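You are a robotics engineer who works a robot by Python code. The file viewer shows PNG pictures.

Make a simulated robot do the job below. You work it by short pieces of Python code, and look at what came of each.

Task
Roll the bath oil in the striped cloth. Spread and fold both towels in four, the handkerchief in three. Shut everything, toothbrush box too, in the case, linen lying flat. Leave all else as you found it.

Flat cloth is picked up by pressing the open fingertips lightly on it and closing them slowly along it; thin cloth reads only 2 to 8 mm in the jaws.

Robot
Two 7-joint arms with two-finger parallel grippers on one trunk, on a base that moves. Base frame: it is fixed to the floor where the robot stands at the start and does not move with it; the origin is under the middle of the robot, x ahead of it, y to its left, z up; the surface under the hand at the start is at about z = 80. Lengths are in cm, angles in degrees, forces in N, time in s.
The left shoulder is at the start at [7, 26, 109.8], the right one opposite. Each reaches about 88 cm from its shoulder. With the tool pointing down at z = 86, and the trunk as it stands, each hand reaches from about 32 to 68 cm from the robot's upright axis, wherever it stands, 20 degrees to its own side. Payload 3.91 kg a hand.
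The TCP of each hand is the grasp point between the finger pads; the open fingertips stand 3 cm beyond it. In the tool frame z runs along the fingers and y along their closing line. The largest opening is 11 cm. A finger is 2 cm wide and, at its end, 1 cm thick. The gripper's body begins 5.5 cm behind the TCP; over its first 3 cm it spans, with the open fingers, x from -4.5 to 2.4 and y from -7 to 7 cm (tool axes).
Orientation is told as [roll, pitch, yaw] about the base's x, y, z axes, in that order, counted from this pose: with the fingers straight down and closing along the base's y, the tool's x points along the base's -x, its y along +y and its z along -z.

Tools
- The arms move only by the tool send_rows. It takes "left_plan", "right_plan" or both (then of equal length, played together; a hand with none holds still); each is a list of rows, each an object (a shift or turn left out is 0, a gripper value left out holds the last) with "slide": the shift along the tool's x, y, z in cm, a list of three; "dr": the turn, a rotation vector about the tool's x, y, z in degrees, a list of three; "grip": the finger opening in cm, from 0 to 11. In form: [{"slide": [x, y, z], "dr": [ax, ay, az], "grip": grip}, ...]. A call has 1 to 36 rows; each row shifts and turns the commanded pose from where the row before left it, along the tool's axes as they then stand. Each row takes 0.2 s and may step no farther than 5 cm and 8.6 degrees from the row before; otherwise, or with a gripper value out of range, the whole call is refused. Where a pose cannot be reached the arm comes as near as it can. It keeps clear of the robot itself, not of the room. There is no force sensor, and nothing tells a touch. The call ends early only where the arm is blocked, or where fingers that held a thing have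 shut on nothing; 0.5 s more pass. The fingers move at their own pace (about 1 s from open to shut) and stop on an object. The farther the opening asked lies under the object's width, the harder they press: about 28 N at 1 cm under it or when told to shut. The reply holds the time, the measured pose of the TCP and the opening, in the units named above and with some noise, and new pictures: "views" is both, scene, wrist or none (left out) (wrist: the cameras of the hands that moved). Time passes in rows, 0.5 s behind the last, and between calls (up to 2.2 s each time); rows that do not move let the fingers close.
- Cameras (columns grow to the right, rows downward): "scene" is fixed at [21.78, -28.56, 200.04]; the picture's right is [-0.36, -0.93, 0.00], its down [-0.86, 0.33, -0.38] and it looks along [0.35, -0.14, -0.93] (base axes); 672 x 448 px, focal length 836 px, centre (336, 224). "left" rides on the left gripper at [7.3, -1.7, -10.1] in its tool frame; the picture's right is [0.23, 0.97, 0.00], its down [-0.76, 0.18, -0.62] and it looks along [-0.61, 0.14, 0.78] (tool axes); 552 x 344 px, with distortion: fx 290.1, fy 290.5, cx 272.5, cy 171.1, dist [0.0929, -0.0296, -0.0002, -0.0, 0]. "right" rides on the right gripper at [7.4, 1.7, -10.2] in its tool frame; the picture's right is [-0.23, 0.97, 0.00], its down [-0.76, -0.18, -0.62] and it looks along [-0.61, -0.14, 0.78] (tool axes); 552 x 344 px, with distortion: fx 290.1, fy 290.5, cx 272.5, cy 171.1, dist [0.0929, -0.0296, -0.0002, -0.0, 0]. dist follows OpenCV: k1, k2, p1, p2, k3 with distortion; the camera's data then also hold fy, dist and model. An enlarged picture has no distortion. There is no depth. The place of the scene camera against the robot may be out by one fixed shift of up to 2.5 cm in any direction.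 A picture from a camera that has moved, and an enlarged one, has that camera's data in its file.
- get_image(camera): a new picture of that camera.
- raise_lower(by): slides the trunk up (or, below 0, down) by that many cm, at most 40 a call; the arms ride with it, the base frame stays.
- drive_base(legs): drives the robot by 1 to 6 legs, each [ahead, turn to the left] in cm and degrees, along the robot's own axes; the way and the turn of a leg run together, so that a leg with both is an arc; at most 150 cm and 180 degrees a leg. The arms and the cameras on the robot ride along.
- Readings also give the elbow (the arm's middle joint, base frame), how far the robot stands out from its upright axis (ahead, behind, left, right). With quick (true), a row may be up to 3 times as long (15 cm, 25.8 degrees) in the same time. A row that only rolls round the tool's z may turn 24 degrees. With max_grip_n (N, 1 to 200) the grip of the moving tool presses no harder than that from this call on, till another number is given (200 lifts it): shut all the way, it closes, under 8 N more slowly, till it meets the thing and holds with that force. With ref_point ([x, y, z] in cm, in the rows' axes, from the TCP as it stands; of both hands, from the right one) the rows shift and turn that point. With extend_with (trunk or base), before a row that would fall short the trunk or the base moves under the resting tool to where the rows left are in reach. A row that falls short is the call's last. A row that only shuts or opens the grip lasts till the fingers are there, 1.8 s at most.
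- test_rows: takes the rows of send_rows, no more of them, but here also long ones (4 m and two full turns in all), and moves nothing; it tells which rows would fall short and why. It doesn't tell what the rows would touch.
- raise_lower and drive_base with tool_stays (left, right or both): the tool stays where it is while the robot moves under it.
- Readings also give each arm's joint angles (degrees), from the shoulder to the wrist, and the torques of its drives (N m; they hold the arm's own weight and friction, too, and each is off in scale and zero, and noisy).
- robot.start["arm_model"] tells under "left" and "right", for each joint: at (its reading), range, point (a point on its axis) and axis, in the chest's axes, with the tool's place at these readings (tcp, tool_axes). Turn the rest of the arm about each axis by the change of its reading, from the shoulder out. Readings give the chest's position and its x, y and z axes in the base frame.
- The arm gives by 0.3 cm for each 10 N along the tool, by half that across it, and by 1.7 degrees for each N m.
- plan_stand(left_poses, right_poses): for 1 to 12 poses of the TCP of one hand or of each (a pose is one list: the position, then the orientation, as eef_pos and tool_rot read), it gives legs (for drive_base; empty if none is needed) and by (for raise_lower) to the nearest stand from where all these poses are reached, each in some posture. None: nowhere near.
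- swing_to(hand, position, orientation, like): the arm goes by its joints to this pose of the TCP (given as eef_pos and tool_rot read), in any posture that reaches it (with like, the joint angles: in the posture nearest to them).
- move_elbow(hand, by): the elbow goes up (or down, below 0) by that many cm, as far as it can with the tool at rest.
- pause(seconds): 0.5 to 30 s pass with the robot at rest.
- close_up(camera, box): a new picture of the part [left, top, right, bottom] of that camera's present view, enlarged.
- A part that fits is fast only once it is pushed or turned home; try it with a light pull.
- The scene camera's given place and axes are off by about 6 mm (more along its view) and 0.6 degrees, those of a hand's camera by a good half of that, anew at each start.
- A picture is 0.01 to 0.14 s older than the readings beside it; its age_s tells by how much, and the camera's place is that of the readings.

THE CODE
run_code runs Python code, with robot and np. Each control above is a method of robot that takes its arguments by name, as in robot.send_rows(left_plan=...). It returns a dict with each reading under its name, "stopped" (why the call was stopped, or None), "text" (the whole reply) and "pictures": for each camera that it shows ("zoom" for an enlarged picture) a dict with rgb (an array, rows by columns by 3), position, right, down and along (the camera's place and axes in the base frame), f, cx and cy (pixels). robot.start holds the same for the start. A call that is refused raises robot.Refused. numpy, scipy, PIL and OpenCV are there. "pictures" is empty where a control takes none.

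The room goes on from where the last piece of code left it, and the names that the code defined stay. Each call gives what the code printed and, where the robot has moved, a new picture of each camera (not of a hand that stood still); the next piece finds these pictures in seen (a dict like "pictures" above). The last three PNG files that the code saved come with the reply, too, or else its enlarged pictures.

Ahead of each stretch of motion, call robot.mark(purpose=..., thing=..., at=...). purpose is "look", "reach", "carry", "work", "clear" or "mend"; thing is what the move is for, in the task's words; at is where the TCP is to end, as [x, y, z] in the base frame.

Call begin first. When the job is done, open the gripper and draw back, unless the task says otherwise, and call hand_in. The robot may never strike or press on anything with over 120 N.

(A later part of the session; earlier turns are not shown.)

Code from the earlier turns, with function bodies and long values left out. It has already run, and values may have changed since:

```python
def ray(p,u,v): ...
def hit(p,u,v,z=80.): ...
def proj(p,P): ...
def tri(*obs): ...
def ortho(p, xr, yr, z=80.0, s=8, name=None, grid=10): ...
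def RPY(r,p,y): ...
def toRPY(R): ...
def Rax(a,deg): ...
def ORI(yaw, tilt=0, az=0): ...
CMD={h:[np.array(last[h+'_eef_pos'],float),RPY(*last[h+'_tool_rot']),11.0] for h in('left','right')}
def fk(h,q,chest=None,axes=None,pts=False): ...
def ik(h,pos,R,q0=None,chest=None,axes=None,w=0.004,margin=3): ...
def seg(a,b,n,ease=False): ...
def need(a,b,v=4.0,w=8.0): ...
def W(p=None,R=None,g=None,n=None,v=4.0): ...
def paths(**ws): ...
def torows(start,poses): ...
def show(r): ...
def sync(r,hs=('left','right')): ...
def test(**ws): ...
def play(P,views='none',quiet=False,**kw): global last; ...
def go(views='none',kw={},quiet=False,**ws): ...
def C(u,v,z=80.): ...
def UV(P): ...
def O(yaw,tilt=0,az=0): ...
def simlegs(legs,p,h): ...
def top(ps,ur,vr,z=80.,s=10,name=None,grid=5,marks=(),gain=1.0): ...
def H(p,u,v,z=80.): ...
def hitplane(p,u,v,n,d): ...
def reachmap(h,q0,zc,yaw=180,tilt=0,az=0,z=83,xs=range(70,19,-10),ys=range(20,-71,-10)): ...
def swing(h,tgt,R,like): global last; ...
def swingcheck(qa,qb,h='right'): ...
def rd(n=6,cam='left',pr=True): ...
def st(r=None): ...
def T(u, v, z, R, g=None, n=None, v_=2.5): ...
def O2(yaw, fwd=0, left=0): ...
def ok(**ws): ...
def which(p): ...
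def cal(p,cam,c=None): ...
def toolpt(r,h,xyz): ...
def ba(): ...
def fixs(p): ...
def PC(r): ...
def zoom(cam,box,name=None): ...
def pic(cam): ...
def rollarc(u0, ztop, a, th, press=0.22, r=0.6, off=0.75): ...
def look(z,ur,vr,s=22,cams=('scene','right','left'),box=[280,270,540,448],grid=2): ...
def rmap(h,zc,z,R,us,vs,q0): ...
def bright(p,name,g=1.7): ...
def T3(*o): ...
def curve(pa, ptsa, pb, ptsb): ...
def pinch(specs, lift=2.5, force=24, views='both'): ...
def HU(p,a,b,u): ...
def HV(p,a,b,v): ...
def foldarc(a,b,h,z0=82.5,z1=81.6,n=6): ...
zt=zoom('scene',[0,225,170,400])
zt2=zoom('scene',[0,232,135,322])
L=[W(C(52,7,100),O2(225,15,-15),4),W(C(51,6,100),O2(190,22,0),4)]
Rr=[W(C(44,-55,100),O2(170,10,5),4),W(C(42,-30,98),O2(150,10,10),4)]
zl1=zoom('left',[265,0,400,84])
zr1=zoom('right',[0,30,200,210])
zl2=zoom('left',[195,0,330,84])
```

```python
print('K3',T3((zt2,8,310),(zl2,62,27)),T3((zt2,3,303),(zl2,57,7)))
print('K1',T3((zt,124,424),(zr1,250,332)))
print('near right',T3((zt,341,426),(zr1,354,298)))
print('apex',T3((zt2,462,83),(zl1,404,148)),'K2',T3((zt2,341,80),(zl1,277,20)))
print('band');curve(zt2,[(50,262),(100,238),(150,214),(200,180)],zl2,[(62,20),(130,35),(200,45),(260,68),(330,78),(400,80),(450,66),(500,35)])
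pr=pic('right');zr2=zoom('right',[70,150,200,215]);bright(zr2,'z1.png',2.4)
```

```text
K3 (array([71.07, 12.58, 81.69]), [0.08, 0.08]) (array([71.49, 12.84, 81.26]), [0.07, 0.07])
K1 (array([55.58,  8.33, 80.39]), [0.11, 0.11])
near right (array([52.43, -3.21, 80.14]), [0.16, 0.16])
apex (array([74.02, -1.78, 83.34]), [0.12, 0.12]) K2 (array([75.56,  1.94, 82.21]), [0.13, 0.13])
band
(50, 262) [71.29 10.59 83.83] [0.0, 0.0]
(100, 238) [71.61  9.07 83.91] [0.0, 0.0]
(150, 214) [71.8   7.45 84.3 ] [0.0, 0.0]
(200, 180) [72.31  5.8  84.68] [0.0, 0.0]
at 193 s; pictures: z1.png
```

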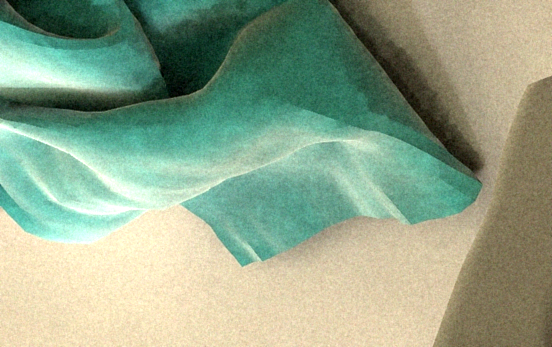

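```python
r=robot.drive_base(legs=[[5,16]],tool_stays='both');last=r;sync(r);show(r)
RLk=O2(270,0,0);RRk=O(256,12,76)
L=[T(70,11,90,O2(230,10,0),4.4),T(72.8,11.8,86.5,RLk,4.4)]
Rr=[T(54,-12,92,O(200,12,76),3.3),T(57.2,5.5,85.5,RRk,3.3)]
print(ok(left=L+[T(72.8,11.8,80,RLk)],right=Rr+[T(57.2,6.1,80.3,RRk)]))
```

```text
left [63.74, -0.42, 99.94] [3.9, 21.7, -175.0] grip 4.0 dev [0. 0. 0.] 0.0 q [104.5, 26.8, -113.0, 96.7, -59.3, -6.9, -26.4] elb [39.3, 17.7, 131.3]
right [51.08, -35.29, 97.97] [-13.8, 3.5, 142.6] grip 4.06 dev [0. 0. 0.] 0.0 q [101.3, 24.4, -105.0, 130.8, -72.3, -12.7, 62.0] elb [54.2, -60.3, 129.9]
t 195.7 base [6.03, -29.29, 9.9] chest [5.85, -29.46, 123.68] stopped None
rows 18 left hand would fall short: row 14, 15, 16, 17, 18 (row 14: joint 3 at its end (1 is at the shoulder); short by 0.6 cm and 4.0 degrees; the last pose is in reach with the trunk moved by -5.0 cm; with extend_with the robot looks for a place from which the rows are in reach)
right hand would fall short: row 14, 15, 17 (row 14: the arm would meet the other arm; short by 0.3 cm and 1.0 degrees; no clear posture reaches the last pose from here; it does with the base 10.0 cm ahead and 0.0 to the left; it does with the tool turned by [14.0, -5.0, 0.0] degrees about the base axes; with extend_with the robot looks for a place from which the rows are in reach)
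False
at 196 s; pictures: scene
```

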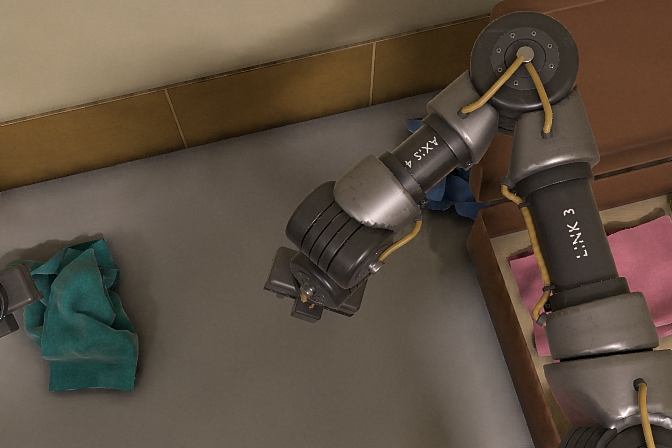

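```python
def okq(**ws):
    P=paths(**ws)
    r=robot.test_rows(**{h+'_plan':torows(CMD[h],P[h][:36]) for h in P})
    return r['text'][:330].replace('\n',' | ')
for fl,ll in((6,0),(8,-8)):
  for yr,tr in((256,25),(256,32),(76,25)):
    RLk=O2(270,fl,ll);RRk=O(yr,tr,76)
    L=[T(70,11,90,O2(230,10,0),4.4),T(72.8,11.8,86.5,RLk,4.4),T(72.8,11.8,80.2,RLk)]
    Rr=[T(54,-12,92,O((143+yr)/2,12,76),3.3),T(57.2,5.5,85.5,RRk,3.3),T(57.2,6.1,80.6,RRk)]
    print(fl,ll,yr,tr,okq(left=L,right=Rr))
```

```text
6 0 256 25 every row is in reach
6 0 256 32 every row is in reach
6 0 76 25 every row is in reach
8 -8 256 25 every row is in reach
8 -8 256 32 every row is in reach
8 -8 76 25 every row is in reach
at 196 s; pictures: scene
```

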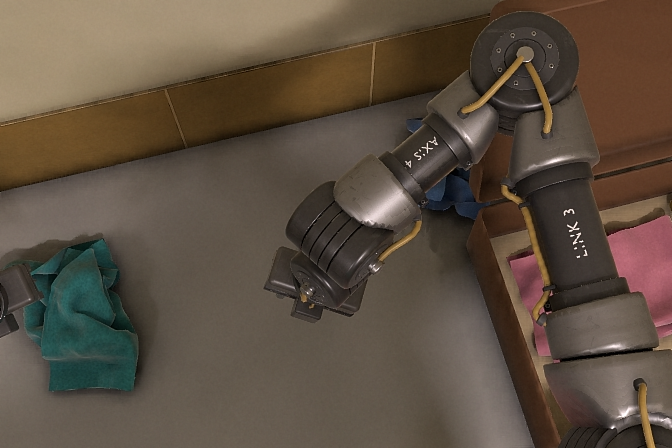

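```python
RLk=O2(270,5.5,0);RRk=O(76,24,76)
L=[T(70,11,90,O2(230,10,0),4.4),T(72.8,11.8,86,RLk,4.4)]
Rr=[T(54,-12,92,O(110,12,76),3.3),T(57.1,5.5,84.8,RRk,3.3)]
if ok(left=L,right=Rr):
    r=go(left=L,right=Rr,views='both',quiet=True);P=PC(r)
    top(P['left'],(64,82),(0,20),81,32,'o1.png',gain=1.9,grid=2)
    top(P['right'],(48,66),(-6,14),80.4,32,'o2.png',gain=2.0,grid=2)
```

```text
at 199 s; pictures: scene, right, left, o1.png, o2.png
```

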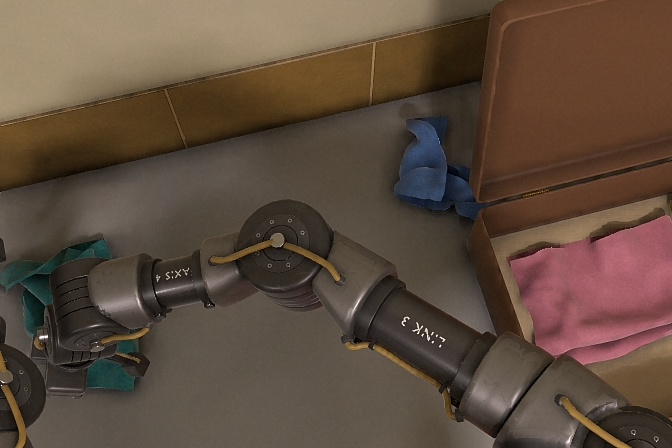

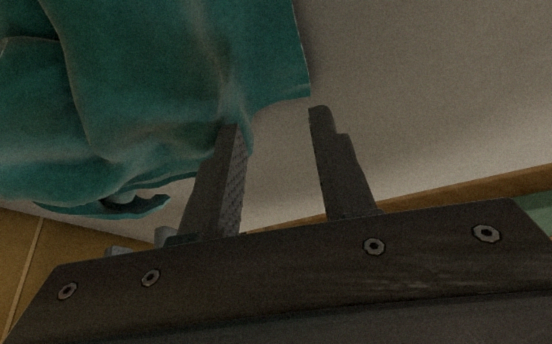

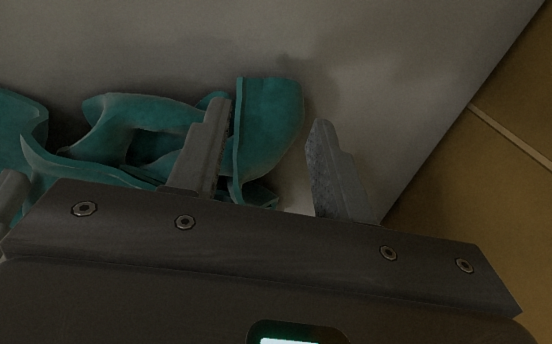

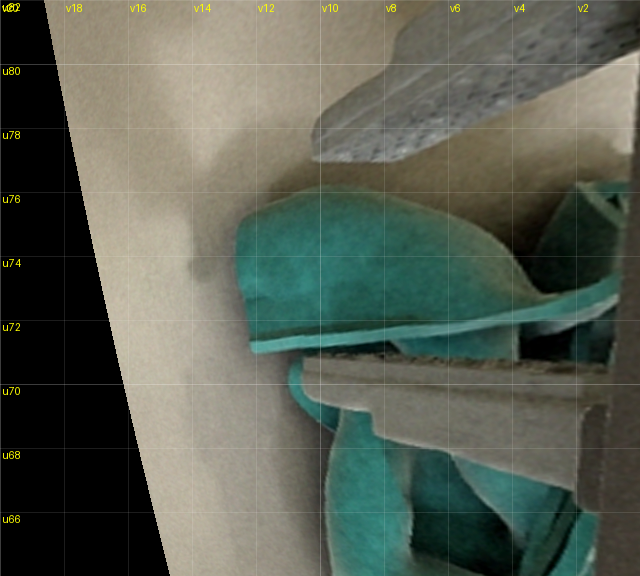

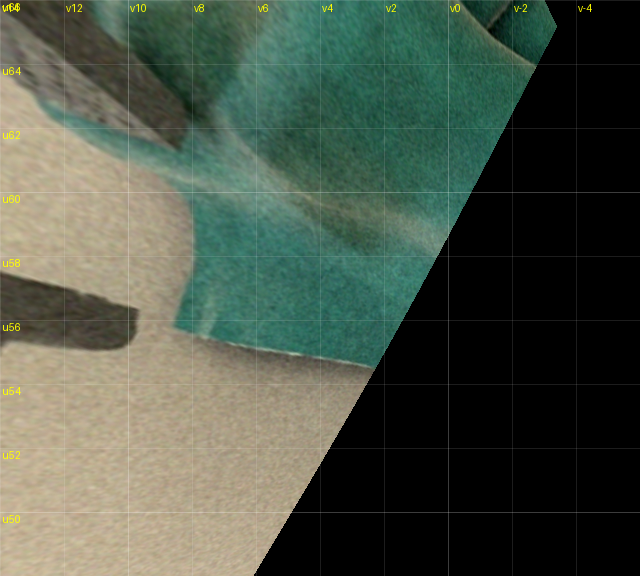

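```python
robot.mark(purpose='reach',thing='teal towel',at=list(C(57,6.5,83)))
go(left=[T(72.6,11.9,85,RLk,3.6),T(72.6,11.9,82.5,RLk,3.6)],right=[T(55.2,6.9,84.6,RRk,3.3),T(55.4,7.0,81.8,RRk,3.3,v_=1.5)],quiet=True)
r=pinch({'left':(72.6,11.9,80.1,RLk,3.6,0.8,0),'right':(57.1,6.7,80.3,RRk,3.3,0.6,-0.15)},lift=4,force=28)
```

```text
rows 13 left hand would fall short: row 3, 8 (row 3: joint 3 at its end (1 is at the shoulder); short by 0.7 cm and 0.0 degrees; another posture of the arm reaches the last pose; with extend_with the robot looks for a place from which the rows are in reach)
at 200 s; pictures: scene, right, left
```

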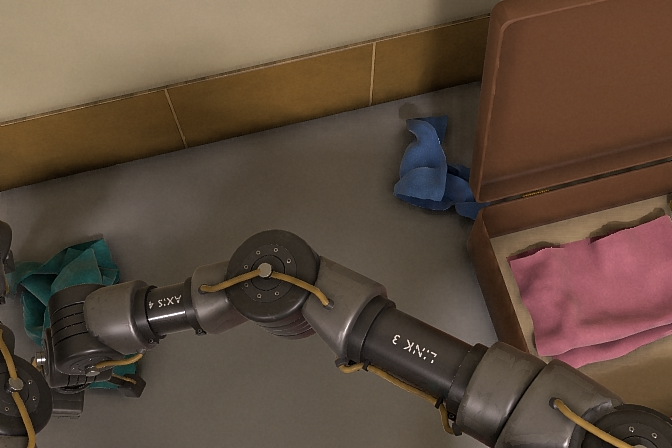

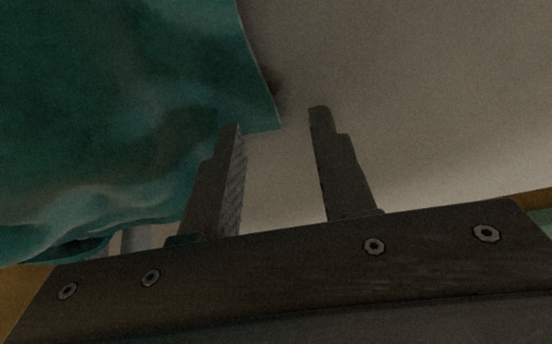

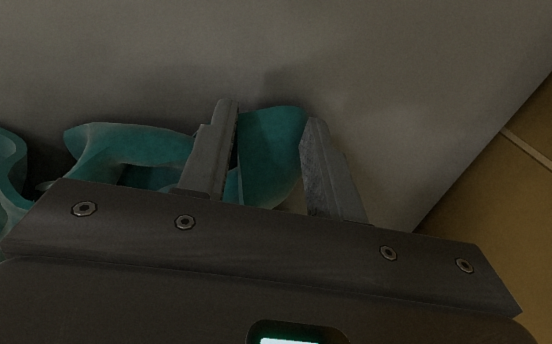

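```python
r=robot.raise_lower(by=-6,tool_stays='both');last=r
r=pinch({'left':(72.15,11.9,80.15,RLk,2.9,0.6,0),'right':(57.1,6.7,80.3,RRk,3.3,0.6,-0.15)},lift=4,force=28)
```

```text
left uvz [71.85 11.92 83.35] dev [-0.01  0.02  0.21] tq [26.59, 0.21, 2.12, -3.41, 0.06, 0.07, -0.01] g 2.91
right uvz [56.77  5.52 83.33] dev [-0.03  0.01  0.29] tq [18.84, -2.81, 5.24, 0.74, 0.4, 0.23, 0.05] g 3.32
left uvz [72.44 11.89 87.16] dev [-0.03 -0.01  0.02] tq [28.63, 0.08, 1.69, -4.5, 0.12, 0.07, -0.02] g 0.62
right uvz [57.38  5.38 87.04] dev [-0.02  0.01 -0.  ] tq [22.68, -1.03, 7.23, 0.79, 0.91, 0.03, 0.07] g 0.59
at 206 s; pictures: scene, right, left
```

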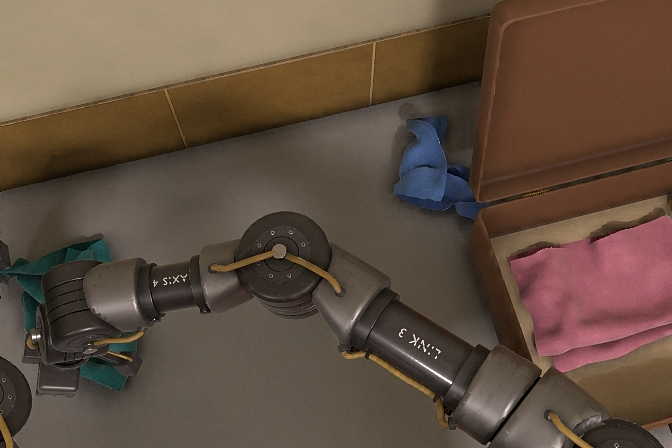

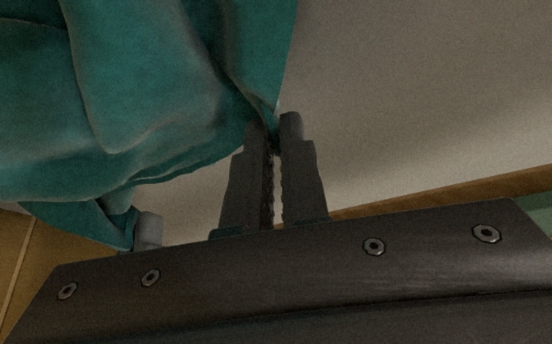

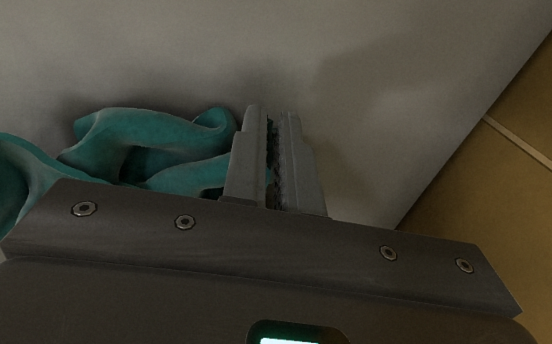

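```python
robot.mark(purpose='work',thing='teal towel',at=list(C(62,-8,116)))
L=[T(69,12,92,O2(270,5,0),v_=3),T(62,13,106,O(280),v_=3)]
Rr=[T(57,-3,92,O(130,15,76),v_=3),T(64,-13,106,O(215,5,76),v_=3)]
if ok(left=L,right=Rr):
    go(left=L,right=Rr,quiet=True);st()
    r=robot.drive_base(legs=[[-5,-16]]);last=r;sync(r)
    r=robot.raise_lower(by=8);last=r;sync(r);st();show(r)
    zs=zoom('scene',[0,100,480,420]);bright(zs,'z1.png',1.5)
```

```text
left uvz [ 61.98  13.08 109.03] dev [-0.02  0.08  0.03] tq [23.9, -0.95, 4.7, -5.22, -0.23, 0.1, 0.04] g 0.4
right uvz [ 63.97 -13.27 108.98] dev [ 0.04 -0.01 -0.01] tq [21.92, 4.53, 5.28, -3.92, 0.16, -0.13, 0.08] g 0.59
left uvz [ 66.39  -3.71 116.94] dev [0. 0. 0.] tq [25.07, -1.19, 4.28, -4.92, -0.11, 0.13, -0.12] g 0.4
right uvz [ 61.13 -29.5  116.88] dev [0. 0. 0.] tq [22.93, 4.45, 4.37, -3.92, 0.07, 0.11, 0.03] g 0.59
left [65.62, -10.74, 116.94] [-0.2, 0.1, -101.7] grip 0.4 dev [0. 0. 0.] 0.0 q [124.0, 15.1, -131.3, 68.7, -73.8, 41.4, 41.3] elb [42.8, 0.0, 144.7]
right [57.65, -35.83, 116.88] [-3.3, 3.6, -167.1] grip 0.59 dev [0. 0. 0.] 0.0 q [127.3, -4.3, -124.1, 76.7, -56.0, 42.5, -23.7] elb [36.5, -53.9, 146.9]
t 213.6 base [0.91, -30.15, -5.6] chest [0.85, -29.64, 125.58] stopped None
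at 214 s; pictures: scene, right, left, z1.png
```

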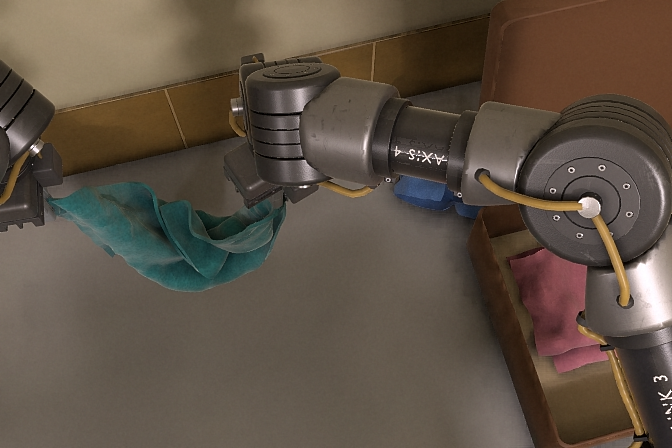

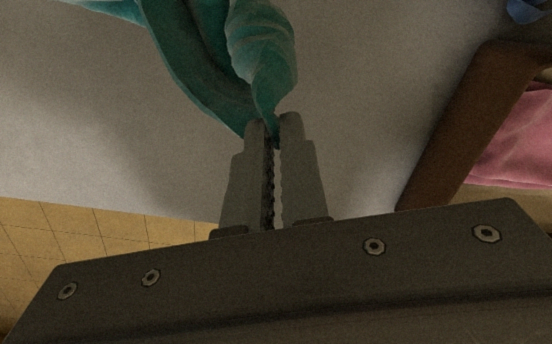

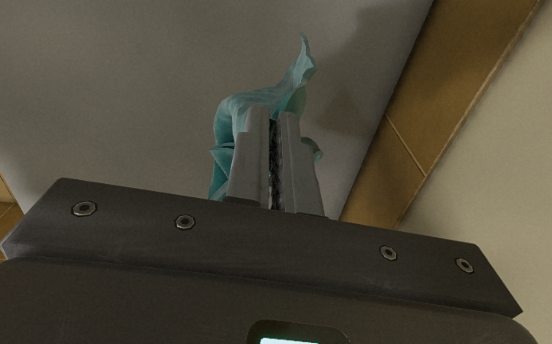

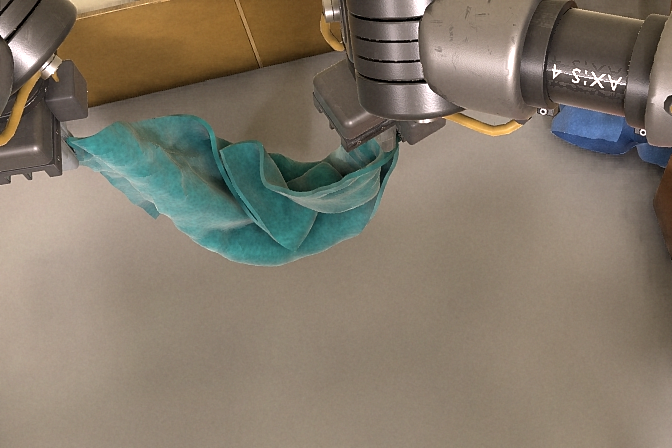

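```python
L=[T(62,-3,114,O(270),v_=1.8)]
Rr=[T(62,-41,114,O(250),v_=1.8)]
if ok(left=L,right=Rr):
    r=go(left=L,right=Rr,views='both',quiet=True);st();P=PC(r)
    zs=zoom('scene',[0,110,450,410]);bright(zs,'z1.png',1.5)
    zl=zoom('left',[150,0,400,220]);bright(zl,'z2.png',1.5)
    zr=zoom('right',[130,0,400,170]);bright(zr,'z3.png',1.6)
```

```text
left uvz [ 61.92  -3.1  117.09] dev [-0.08 -0.1   0.09] tq [23.09, -1.05, 5.84, -4.03, -0.21, -0.02, 0.03] g 0.4
right uvz [ 61.93 -41.   117.03] dev [-0.07 -0.    0.03] tq [21.79, 1.64, 4.67, -3.96, -0.01, 0.0, 0.0] g 0.56
at 219 s; pictures: scene, right, left, z1.png, z2.png, z3.png
```

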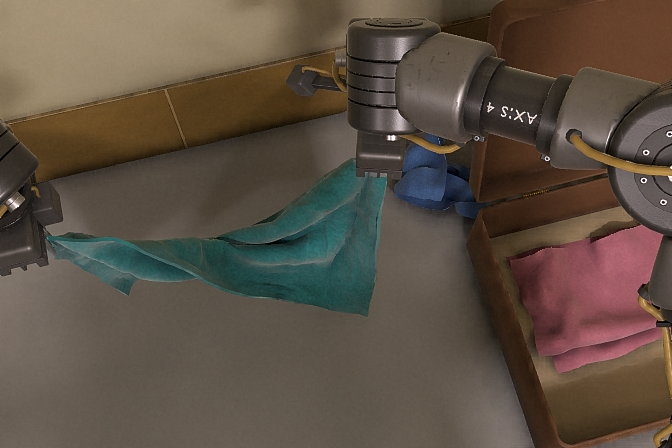

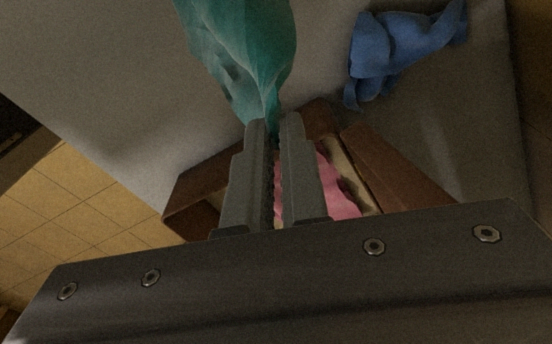

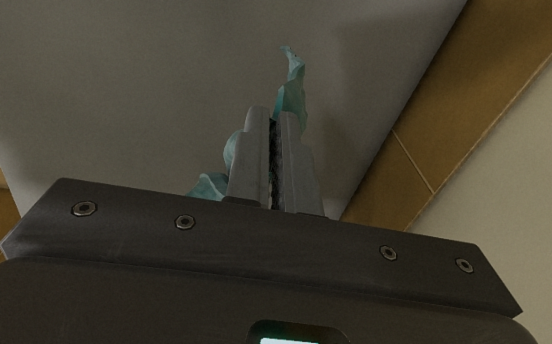

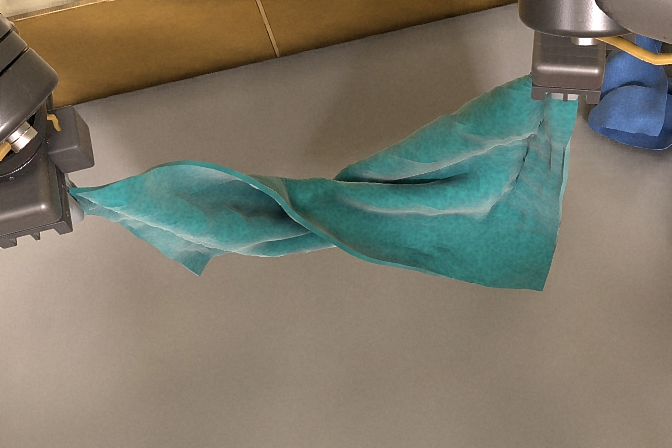

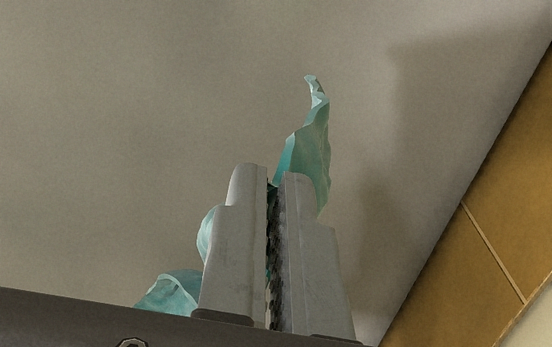

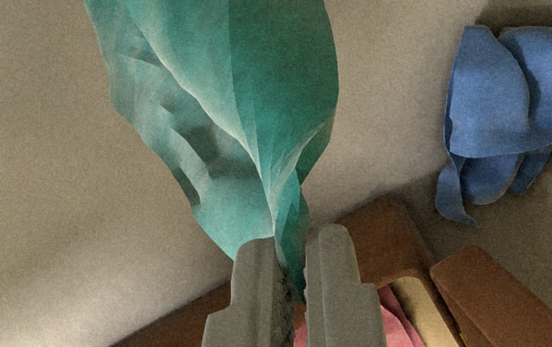

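```python
print('K4',T3((zs,200,275),(zl,308,76)),[HU(zs,543,291,u).tolist() for u in(55,57,59)])
robot.mark(purpose='mend',thing='teal towel',at=list(C(71,-37,90)))
L=[T(62,-3,109,O(270),v_=2.5),T(63,-3,102,O(270),v_=2.5),T(64,-3,96,O(270),v_=2.5)]
Rr=[T(65,-41,108,O2(240,5,0),v_=2.5),T(70,-39.5,98,O2(225,15,0),v_=2.5),T(72,-37,88,O2(210,20,0),v_=2.5)]
if ok(left=L,right=Rr):
    r=go(left=L,right=Rr,views='both',quiet=True);st();P=PC(r)
    top(P['right'],(40,75),(-55,-15),80.5,20,'o1.png',gain=1.8,grid=2)
```

```text
K4 (array([65.84, -6.76, 83.81]), [0.68, 0.68]) [[55.0, -38.0, 83.9], [57.0, -38.8, 76.6], [59.0, -39.6, 69.2]]
left uvz [63.89 -3.07 99.09] dev [-0.11 -0.07  0.09] tq [25.02, -0.47, 6.06, -2.48, -0.1, -0.01, 0.06] g 0.4
right uvz [ 70.88 -36.99  90.98] dev [-0.09  0.01  0.16] tq [26.44, 0.17, 6.24, -0.64, 0.33, -0.5, 0.03] g 0.56
at 223 s; pictures: scene, right, left, o1.png
```

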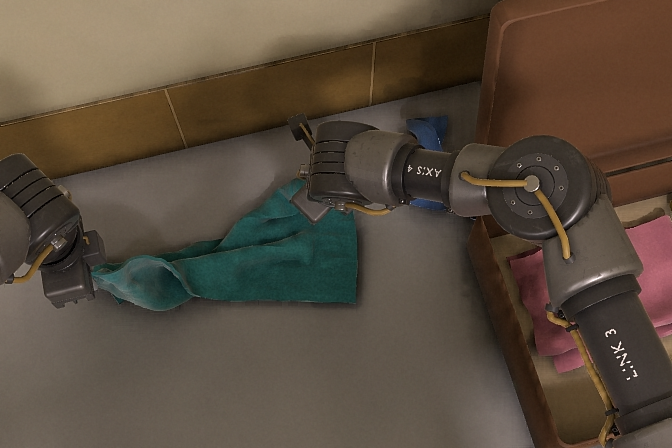

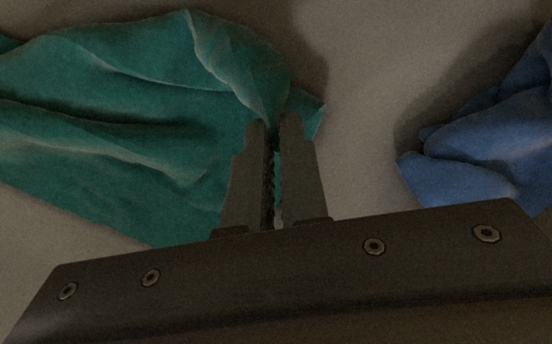

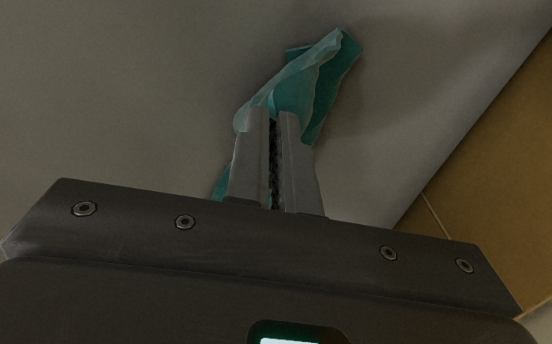

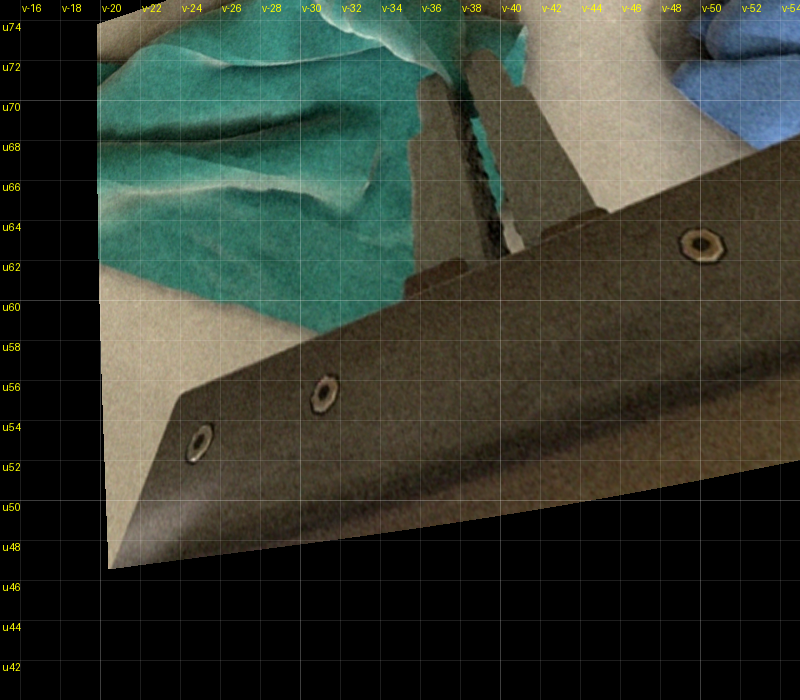

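```python
zs=zoom('scene',[240,220,400,327]);top(zs,(52,70),(-44,-20),80.4,32,'o1.png',gain=1.8,grid=2)
K=H(P['scene'],356,303,80.4);a=H(P['scene'],300,302,80.4);b=H(P['scene'],357,260,80.4);print(K,a,b)
d=(a-K)[:2];d/=np.linalg.norm(d);n=np.array([d[1],-d[0]]);az=np.degrees(np.arctan2(n[1],n[0]));print(d,n,az)
c=K[:2]+1.6*d+2.2*n;print(c)
RRk=O(270+az)
Rr=[T(73,-36,85,O2(215,20,0),0),W(g=3.4),T(71,-36,89,O2(225,15,0),3.4),T(c[0]+1,c[1],86,RRk,3.4)]
if ok(right=Rr):
    r=go(right=Rr,views='wrist',quiet=True);P=PC(r)
    top(P['right'],(50,68),(-46,-26),80.4,32,'o2.png',gain=1.9,grid=2,marks=[c])
```

```text
[ 56.52 -37.4   80.4 ] [ 58.83 -29.45  80.4 ] [ 62.96 -39.36  80.4 ]
[0.2790258 0.9602836] [ 0.9602836 -0.2790258] -16.20207014983121
[ 59.07906521 -36.477403  ]
at 226 s; pictures: scene, right, o1.png, o2.png
```

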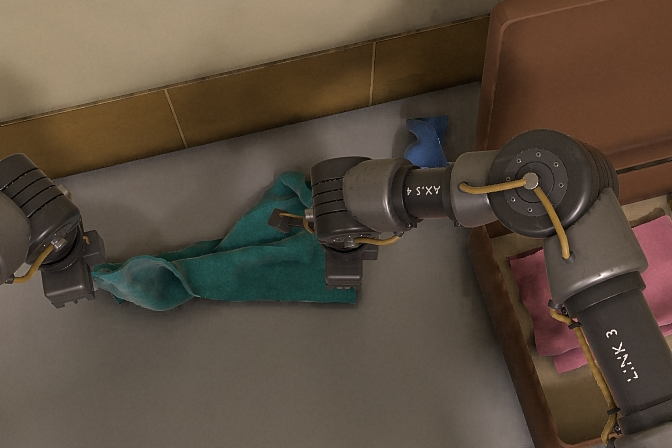

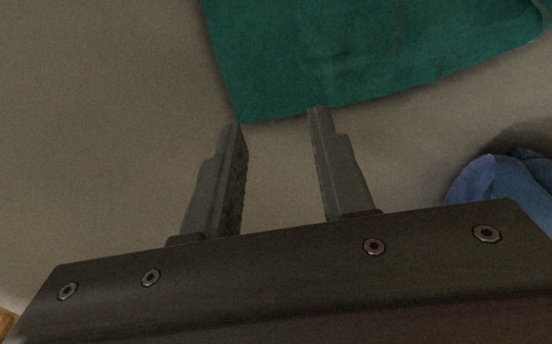

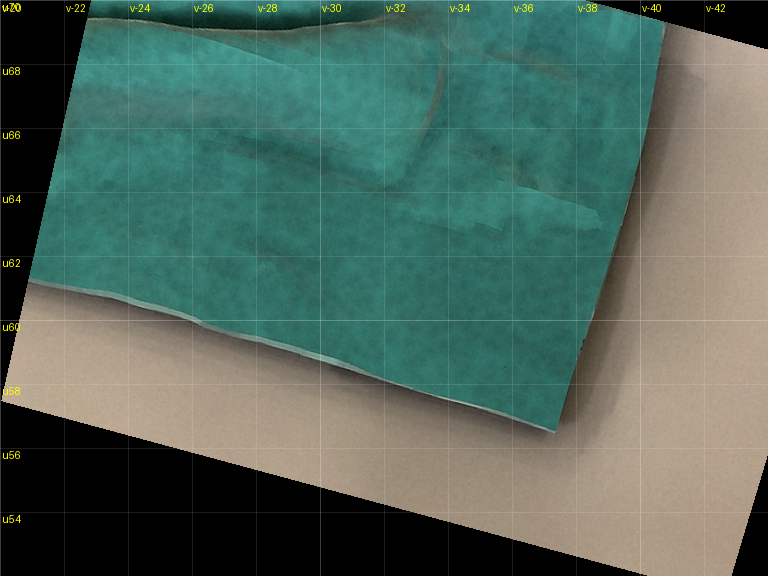

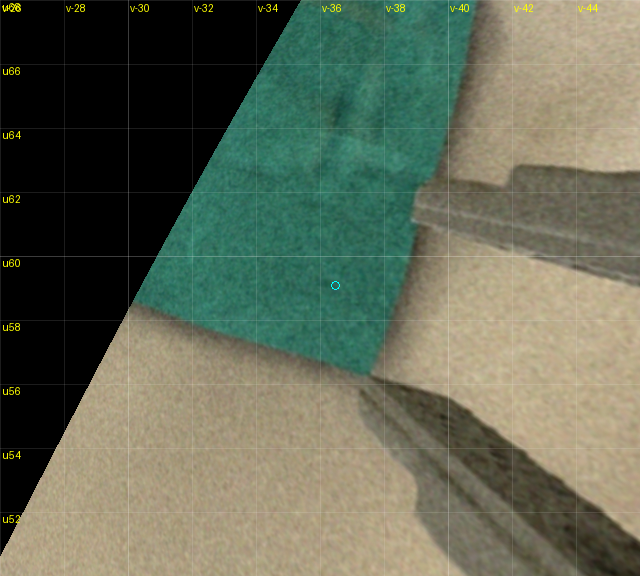

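```python
r=pinch({'right':(59.05,-36.5,80.0,RRk,3.4,1.0,-0.3)},lift=4,force=28,views='none')
robot.mark(purpose='work',thing='teal towel',at=list(C(63,-43,117)))
L=[T(63.5,-3,101,O(270),v_=3),T(63,-3,114.5,O(270),v_=3)]
Rr=[T(61,-39,97,O(262),v_=3),T(63,-43,114.5,O(268),v_=3)]
if last['right_grip_width']>0.15 and ok(left=L,right=Rr):
    r=go(left=L,right=Rr,views='both',quiet=True);st();P=PC(r)
    zs=zoom('scene',[0,100,470,413]);bright(zs,'z1.png',1.5)
    zl=zoom('left',[150,0,400,220]);bright(zl,'z2.png',1.5)
```

```text
left uvz [63.9  -3.07 99.11] dev [-0.1  -0.07  0.11] tq [24.76, -1.31, 6.01, -2.76, -0.12, 0.07, 0.03] g 0.4
right uvz [ 59.   -36.45  83.32] dev [-0.05  0.05  0.32] tq [22.45, -1.04, 6.0, 0.63, 0.2, 0.05, 0.11] g 3.38
left uvz [63.95 -3.04 99.09] dev [-0.05 -0.04  0.09] tq [24.41, -0.96, 5.93, -2.63, -0.11, 0.05, 0.03] g 0.4
right uvz [ 60.01 -36.77  87.15] dev [-0.04  0.03  0.15] tq [24.04, -0.85, 6.01, -0.7, 0.01, 0.03, 0.01] g 0.78
left uvz [ 62.87  -3.06 117.61] dev [-0.13 -0.06  0.11] tq [22.11, -1.9, 5.37, -4.51, -0.11, 0.04, -0.02] g 0.4
right uvz [ 62.87 -42.97 117.61] dev [-0.13  0.03  0.11] tq [22.88, 0.74, 5.14, -3.56, -0.05, 0.01, 0.09] g 0.78
at 233 s; pictures: scene, right, left, z1.png, z2.png
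```

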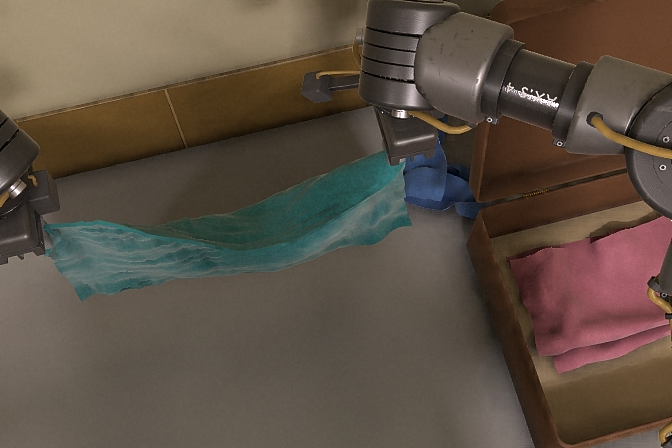

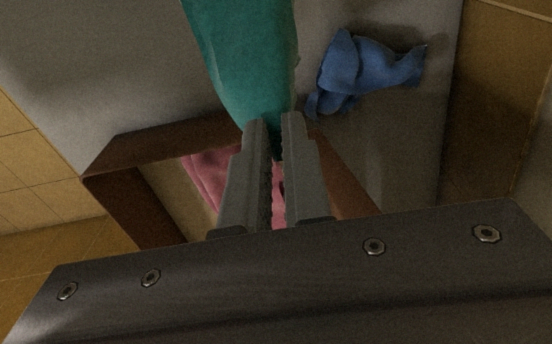

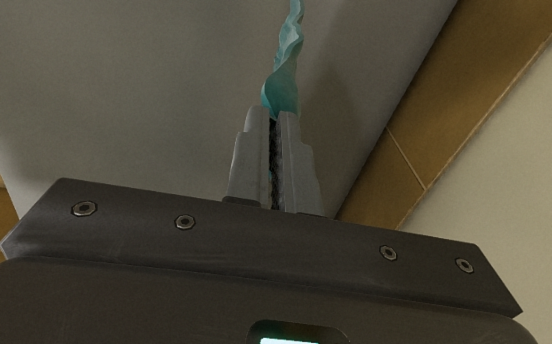

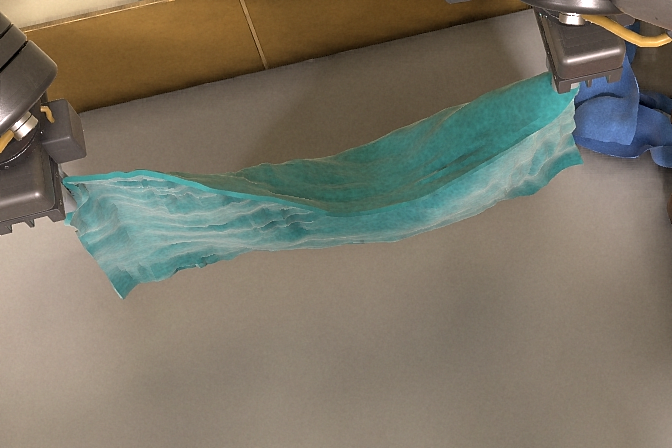

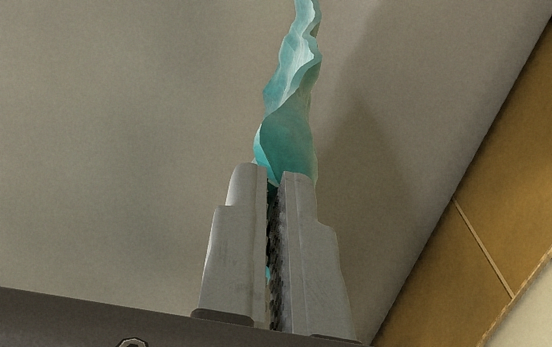

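```python
zs=zoom('scene',[0,100,470,413]);bright(zs,'z1.png',1.5)
for u in(60,61,62,63,64,65,66):
    print(u,'corners',HU(zs,123,298,u),HU(zs,583,160,u),'mid bottom',HU(zs,330,246,u),'hem',[HU(zs,*x,u).tolist()[1:] for x in[(150,174),(230,196),(330,214),(420,190),(500,145)]])
```

```text
60 corners [60.  -2.6 97.4] [ 60.  -44.6 102.8] mid bottom [ 60.  -21.3  97.3] hem [[-11.1, 121.2], [-15.4, 113.9], [-22.2, 105.1], [-30.0, 105.4], [-37.0, 110.8]]
61 corners [61.  -1.9 94.7] [ 61.  -45.1 100.2] mid bottom [ 61.  -21.2  94.6] hem [[-10.7, 119.0], [-15.2, 111.6], [-22.1, 102.5], [-30.1, 102.8], [-37.3, 108.3]]
62 corners [62.  -1.3 91.9] [ 62.  -45.7  97.6] mid bottom [ 62.  -21.   91.8] hem [[-10.4, 116.9], [-14.9, 109.2], [-22.0, 99.9], [-30.3, 100.2], [-37.6, 105.9]]
63 corners [63.  -0.7 89.1] [ 63.  -46.2  94.9] mid bottom [ 63.  -20.9  89. ] hem [[-10.0, 114.8], [-14.6, 106.9], [-21.9, 97.3], [-30.4, 97.7], [-37.9, 103.5]]
64 corners [64.  -0.1 86.3] [ 64.  -46.7  92.3] mid bottom [ 64.  -20.8  86.2] hem [[-9.6, 112.6], [-14.3, 104.6], [-21.8, 94.8], [-30.5, 95.1], [-38.2, 101.1]]
65 corners [65.   0.6 83.5] [ 65.  -47.2  89.7] mid bottom [ 65.  -20.7  83.4] hem [[-9.2, 110.5], [-14.1, 102.2], [-21.8, 92.2], [-30.6, 92.5], [-38.5, 98.7]]
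66 corners [66.   1.2 80.8] [ 66.  -47.7  87. ] mid bottom [ 66.  -20.6  80.6] hem [[-8.8, 108.4], [-13.8, 99.9], [-21.7, 89.6], [-30.8, 90.0], [-38.8, 96.3]]
at 235 s; pictures: z1.png
```

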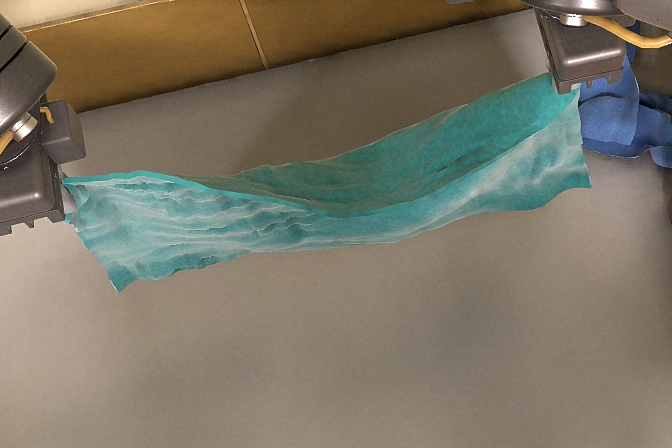

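```python
L=[T(67,3,113,O2(270,6,0),v_=1.5)]
Rr=[T(67,-42,113,O2(268,6,0),v_=1.5)]
if ok(left=L,right=Rr):
    r=go(left=L,right=Rr,views='both',quiet=True);st();P=PC(r)
    zs=zoom('scene',[0,80,470,393]);bright(zs,'z1.png',1.5)
    zl=zoom('left',[150,0,400,220]);bright(zl,'z2.png',1.5)
```

```text
left uvz [ 66.6    2.9  116.12] dev [-0.09 -0.1   0.14] tq [23.87, -2.98, 5.43, -4.17, -0.01, -0.12, 0.03] g 0.4
right uvz [ 66.64 -41.99 116.03] dev [-0.05  0.01  0.05] tq [24.11, 1.67, 5.09, -2.68, 0.15, -0.19, 0.11] g 0.78
at 238 s; pictures: scene, right, left, z1.png, z2.png
```

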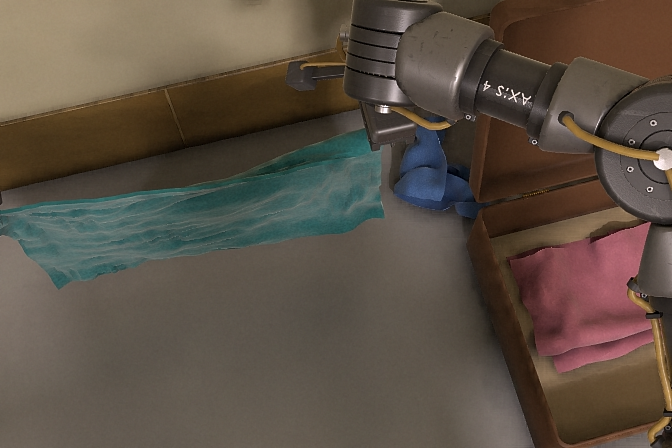

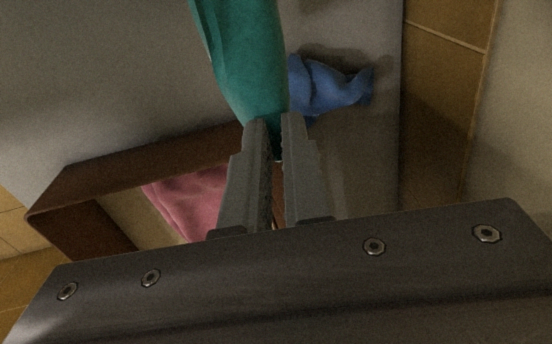

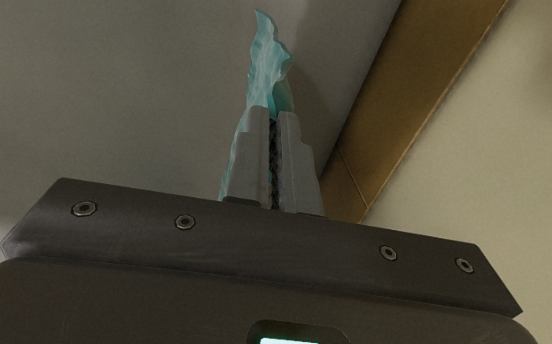

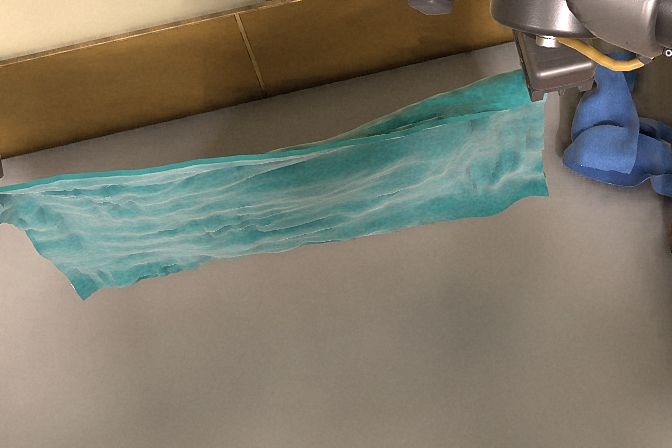

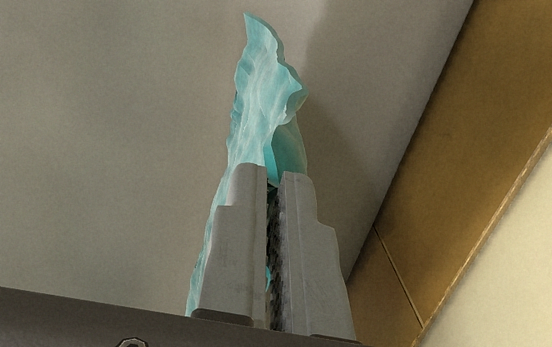

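```python
K,e=T3((zs,83,299),(zl,244,13));print(K,e,[HU(zs,548,195,u).tolist() for u in(65,66,67)])
D=113-K[2];print(D)
prof=[(68,D+1.5),(65,D-1.5),(60,D-5.8),(52,D-13.5),(44,D*0.27),(39.5,3.5),(37,1.0)]
L=[T(u,3,80+z,O2(270,6*(1-i/6),0),v_=2.6) for i,(u,z) in enumerate(prof)]
Rr=[T(u+2.5*i/6,-42,80+z-2.2*(1-i/6),O2(268,6-10*i/6,0),v_=2.6) for i,(u,z) in enumerate(prof)]
print(ok(left=L,right=Rr))
```

```text
[67.65  3.25 86.71] [0.04, 0.04] [[65.0, -43.6, 90.3], [66.0, -44.0, 87.7], [67.0, -44.4, 85.1]]
26.290000000000006
True
at 239 s; pictures: scene
```

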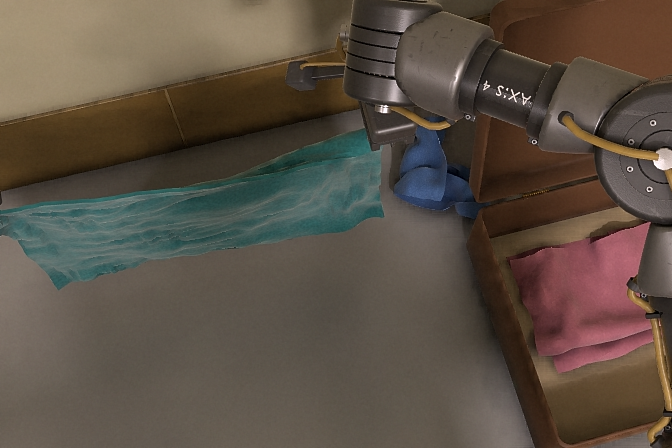

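```python
prof=[(68,D+1.5),(65,D-1.5),(60,D-5.6),(53,D-12.2),(46,7.3),(41.5,3.3),(39,1.1)]
L=[T(u,3,80+z,O2(270,6*(1-i/6),0),v_=2.6) for i,(u,z) in enumerate(prof)]
Rr=[T(u+0.8*i/6,-42,80+z-0.8*(1-i/6),O2(268,6-6*i/6,0),v_=2.6) for i,(u,z) in enumerate(prof)]
if ok(left=L,right=Rr):
    r=go(left=L,right=Rr,views='both',quiet=True);st();P=PC(r)
    top(P['scene'],(30,75),(-60,15),80.3,14,'o1.png',gain=1.5)
```

```text
left uvz [38.98  3.04 84.16] dev [-0.02  0.04  0.06] tq [16.02, 1.1, 5.03, 2.14, -0.19, 0.3, -0.05] g 0.4
right uvz [ 39.67 -41.91  84.18] dev [-0.13  0.09  0.08] tq [19.46, -0.82, 5.32, 3.74, -0.01, 0.08, -0.01] g 0.78
at 244 s; pictures: scene, right, left, o1.png
```

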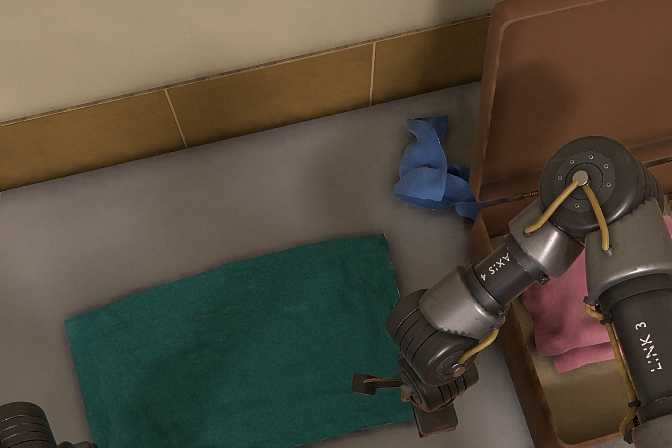

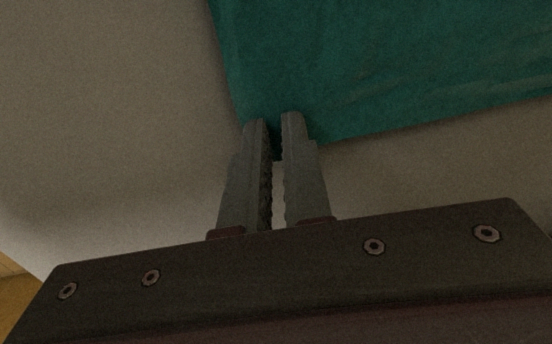

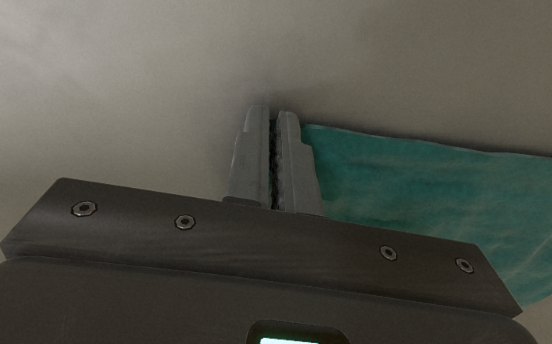

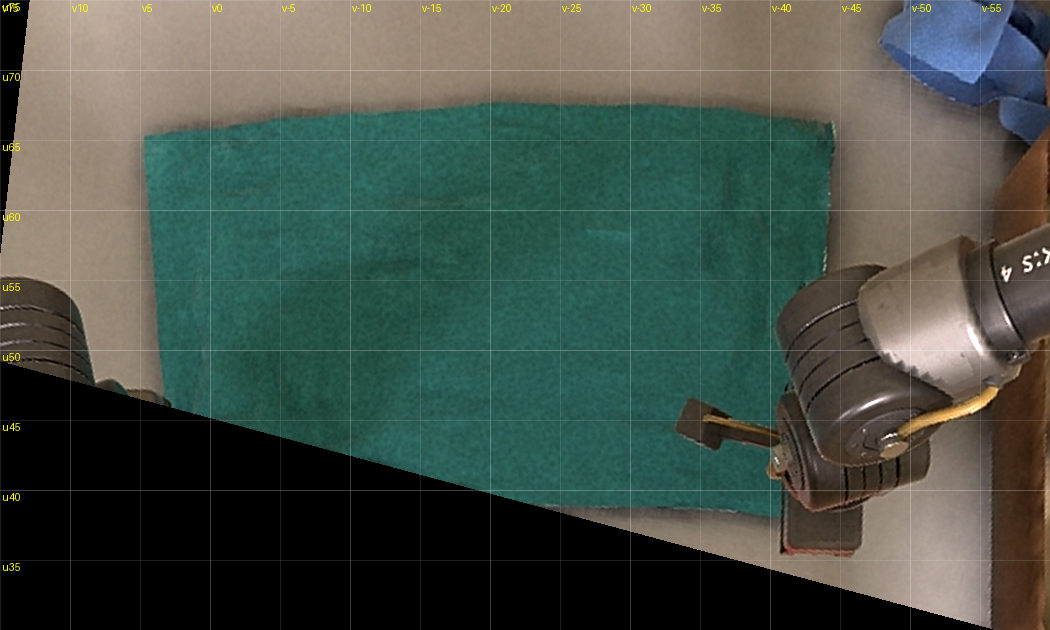

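```python
RL=O(270);RR=O(268)
L=[T(39,4.1,81.1,RL,n=2),T(38.6,4.1,81.1,RL,3.4,n=3),T(39,3.5,85,RL,3.4)]
Rr=[T(39.8,-43.0,81.1,RR,n=2),T(39.3,-43.0,81.1,RR,3.4,n=3),T(39.5,-42.5,85,RR,3.4)]
if ok(left=L,right=Rr):
    r=go(left=L,right=Rr,views='both',quiet=True);st();P=PC(r)
    top(P['left'],(30,52),(-12,10),80.3,28,'o1.png',gain=1.8,grid=2)
    top(P['right'],(30,52),(-52,-32),80.3,28,'o2.png',gain=1.9,grid=2)
    top(pic('scene'),(30,75),(-60,15),80.3,14,'o3.png',gain=1.5)
```

```text
left uvz [38.95  3.54 88.09] dev [-0.05  0.04  0.09] tq [15.47, 0.36, 5.63, 1.46, -0.11, 0.12, 0.0] g 3.41
right uvz [ 39.39 -42.51  88.12] dev [-0.11 -0.01  0.12] tq [18.71, -0.66, 6.01, 2.4, 0.02, -0.01, 0.02] g 3.38
at 246 s; pictures: scene, right, left, o1.png, o2.png, o3.png
```

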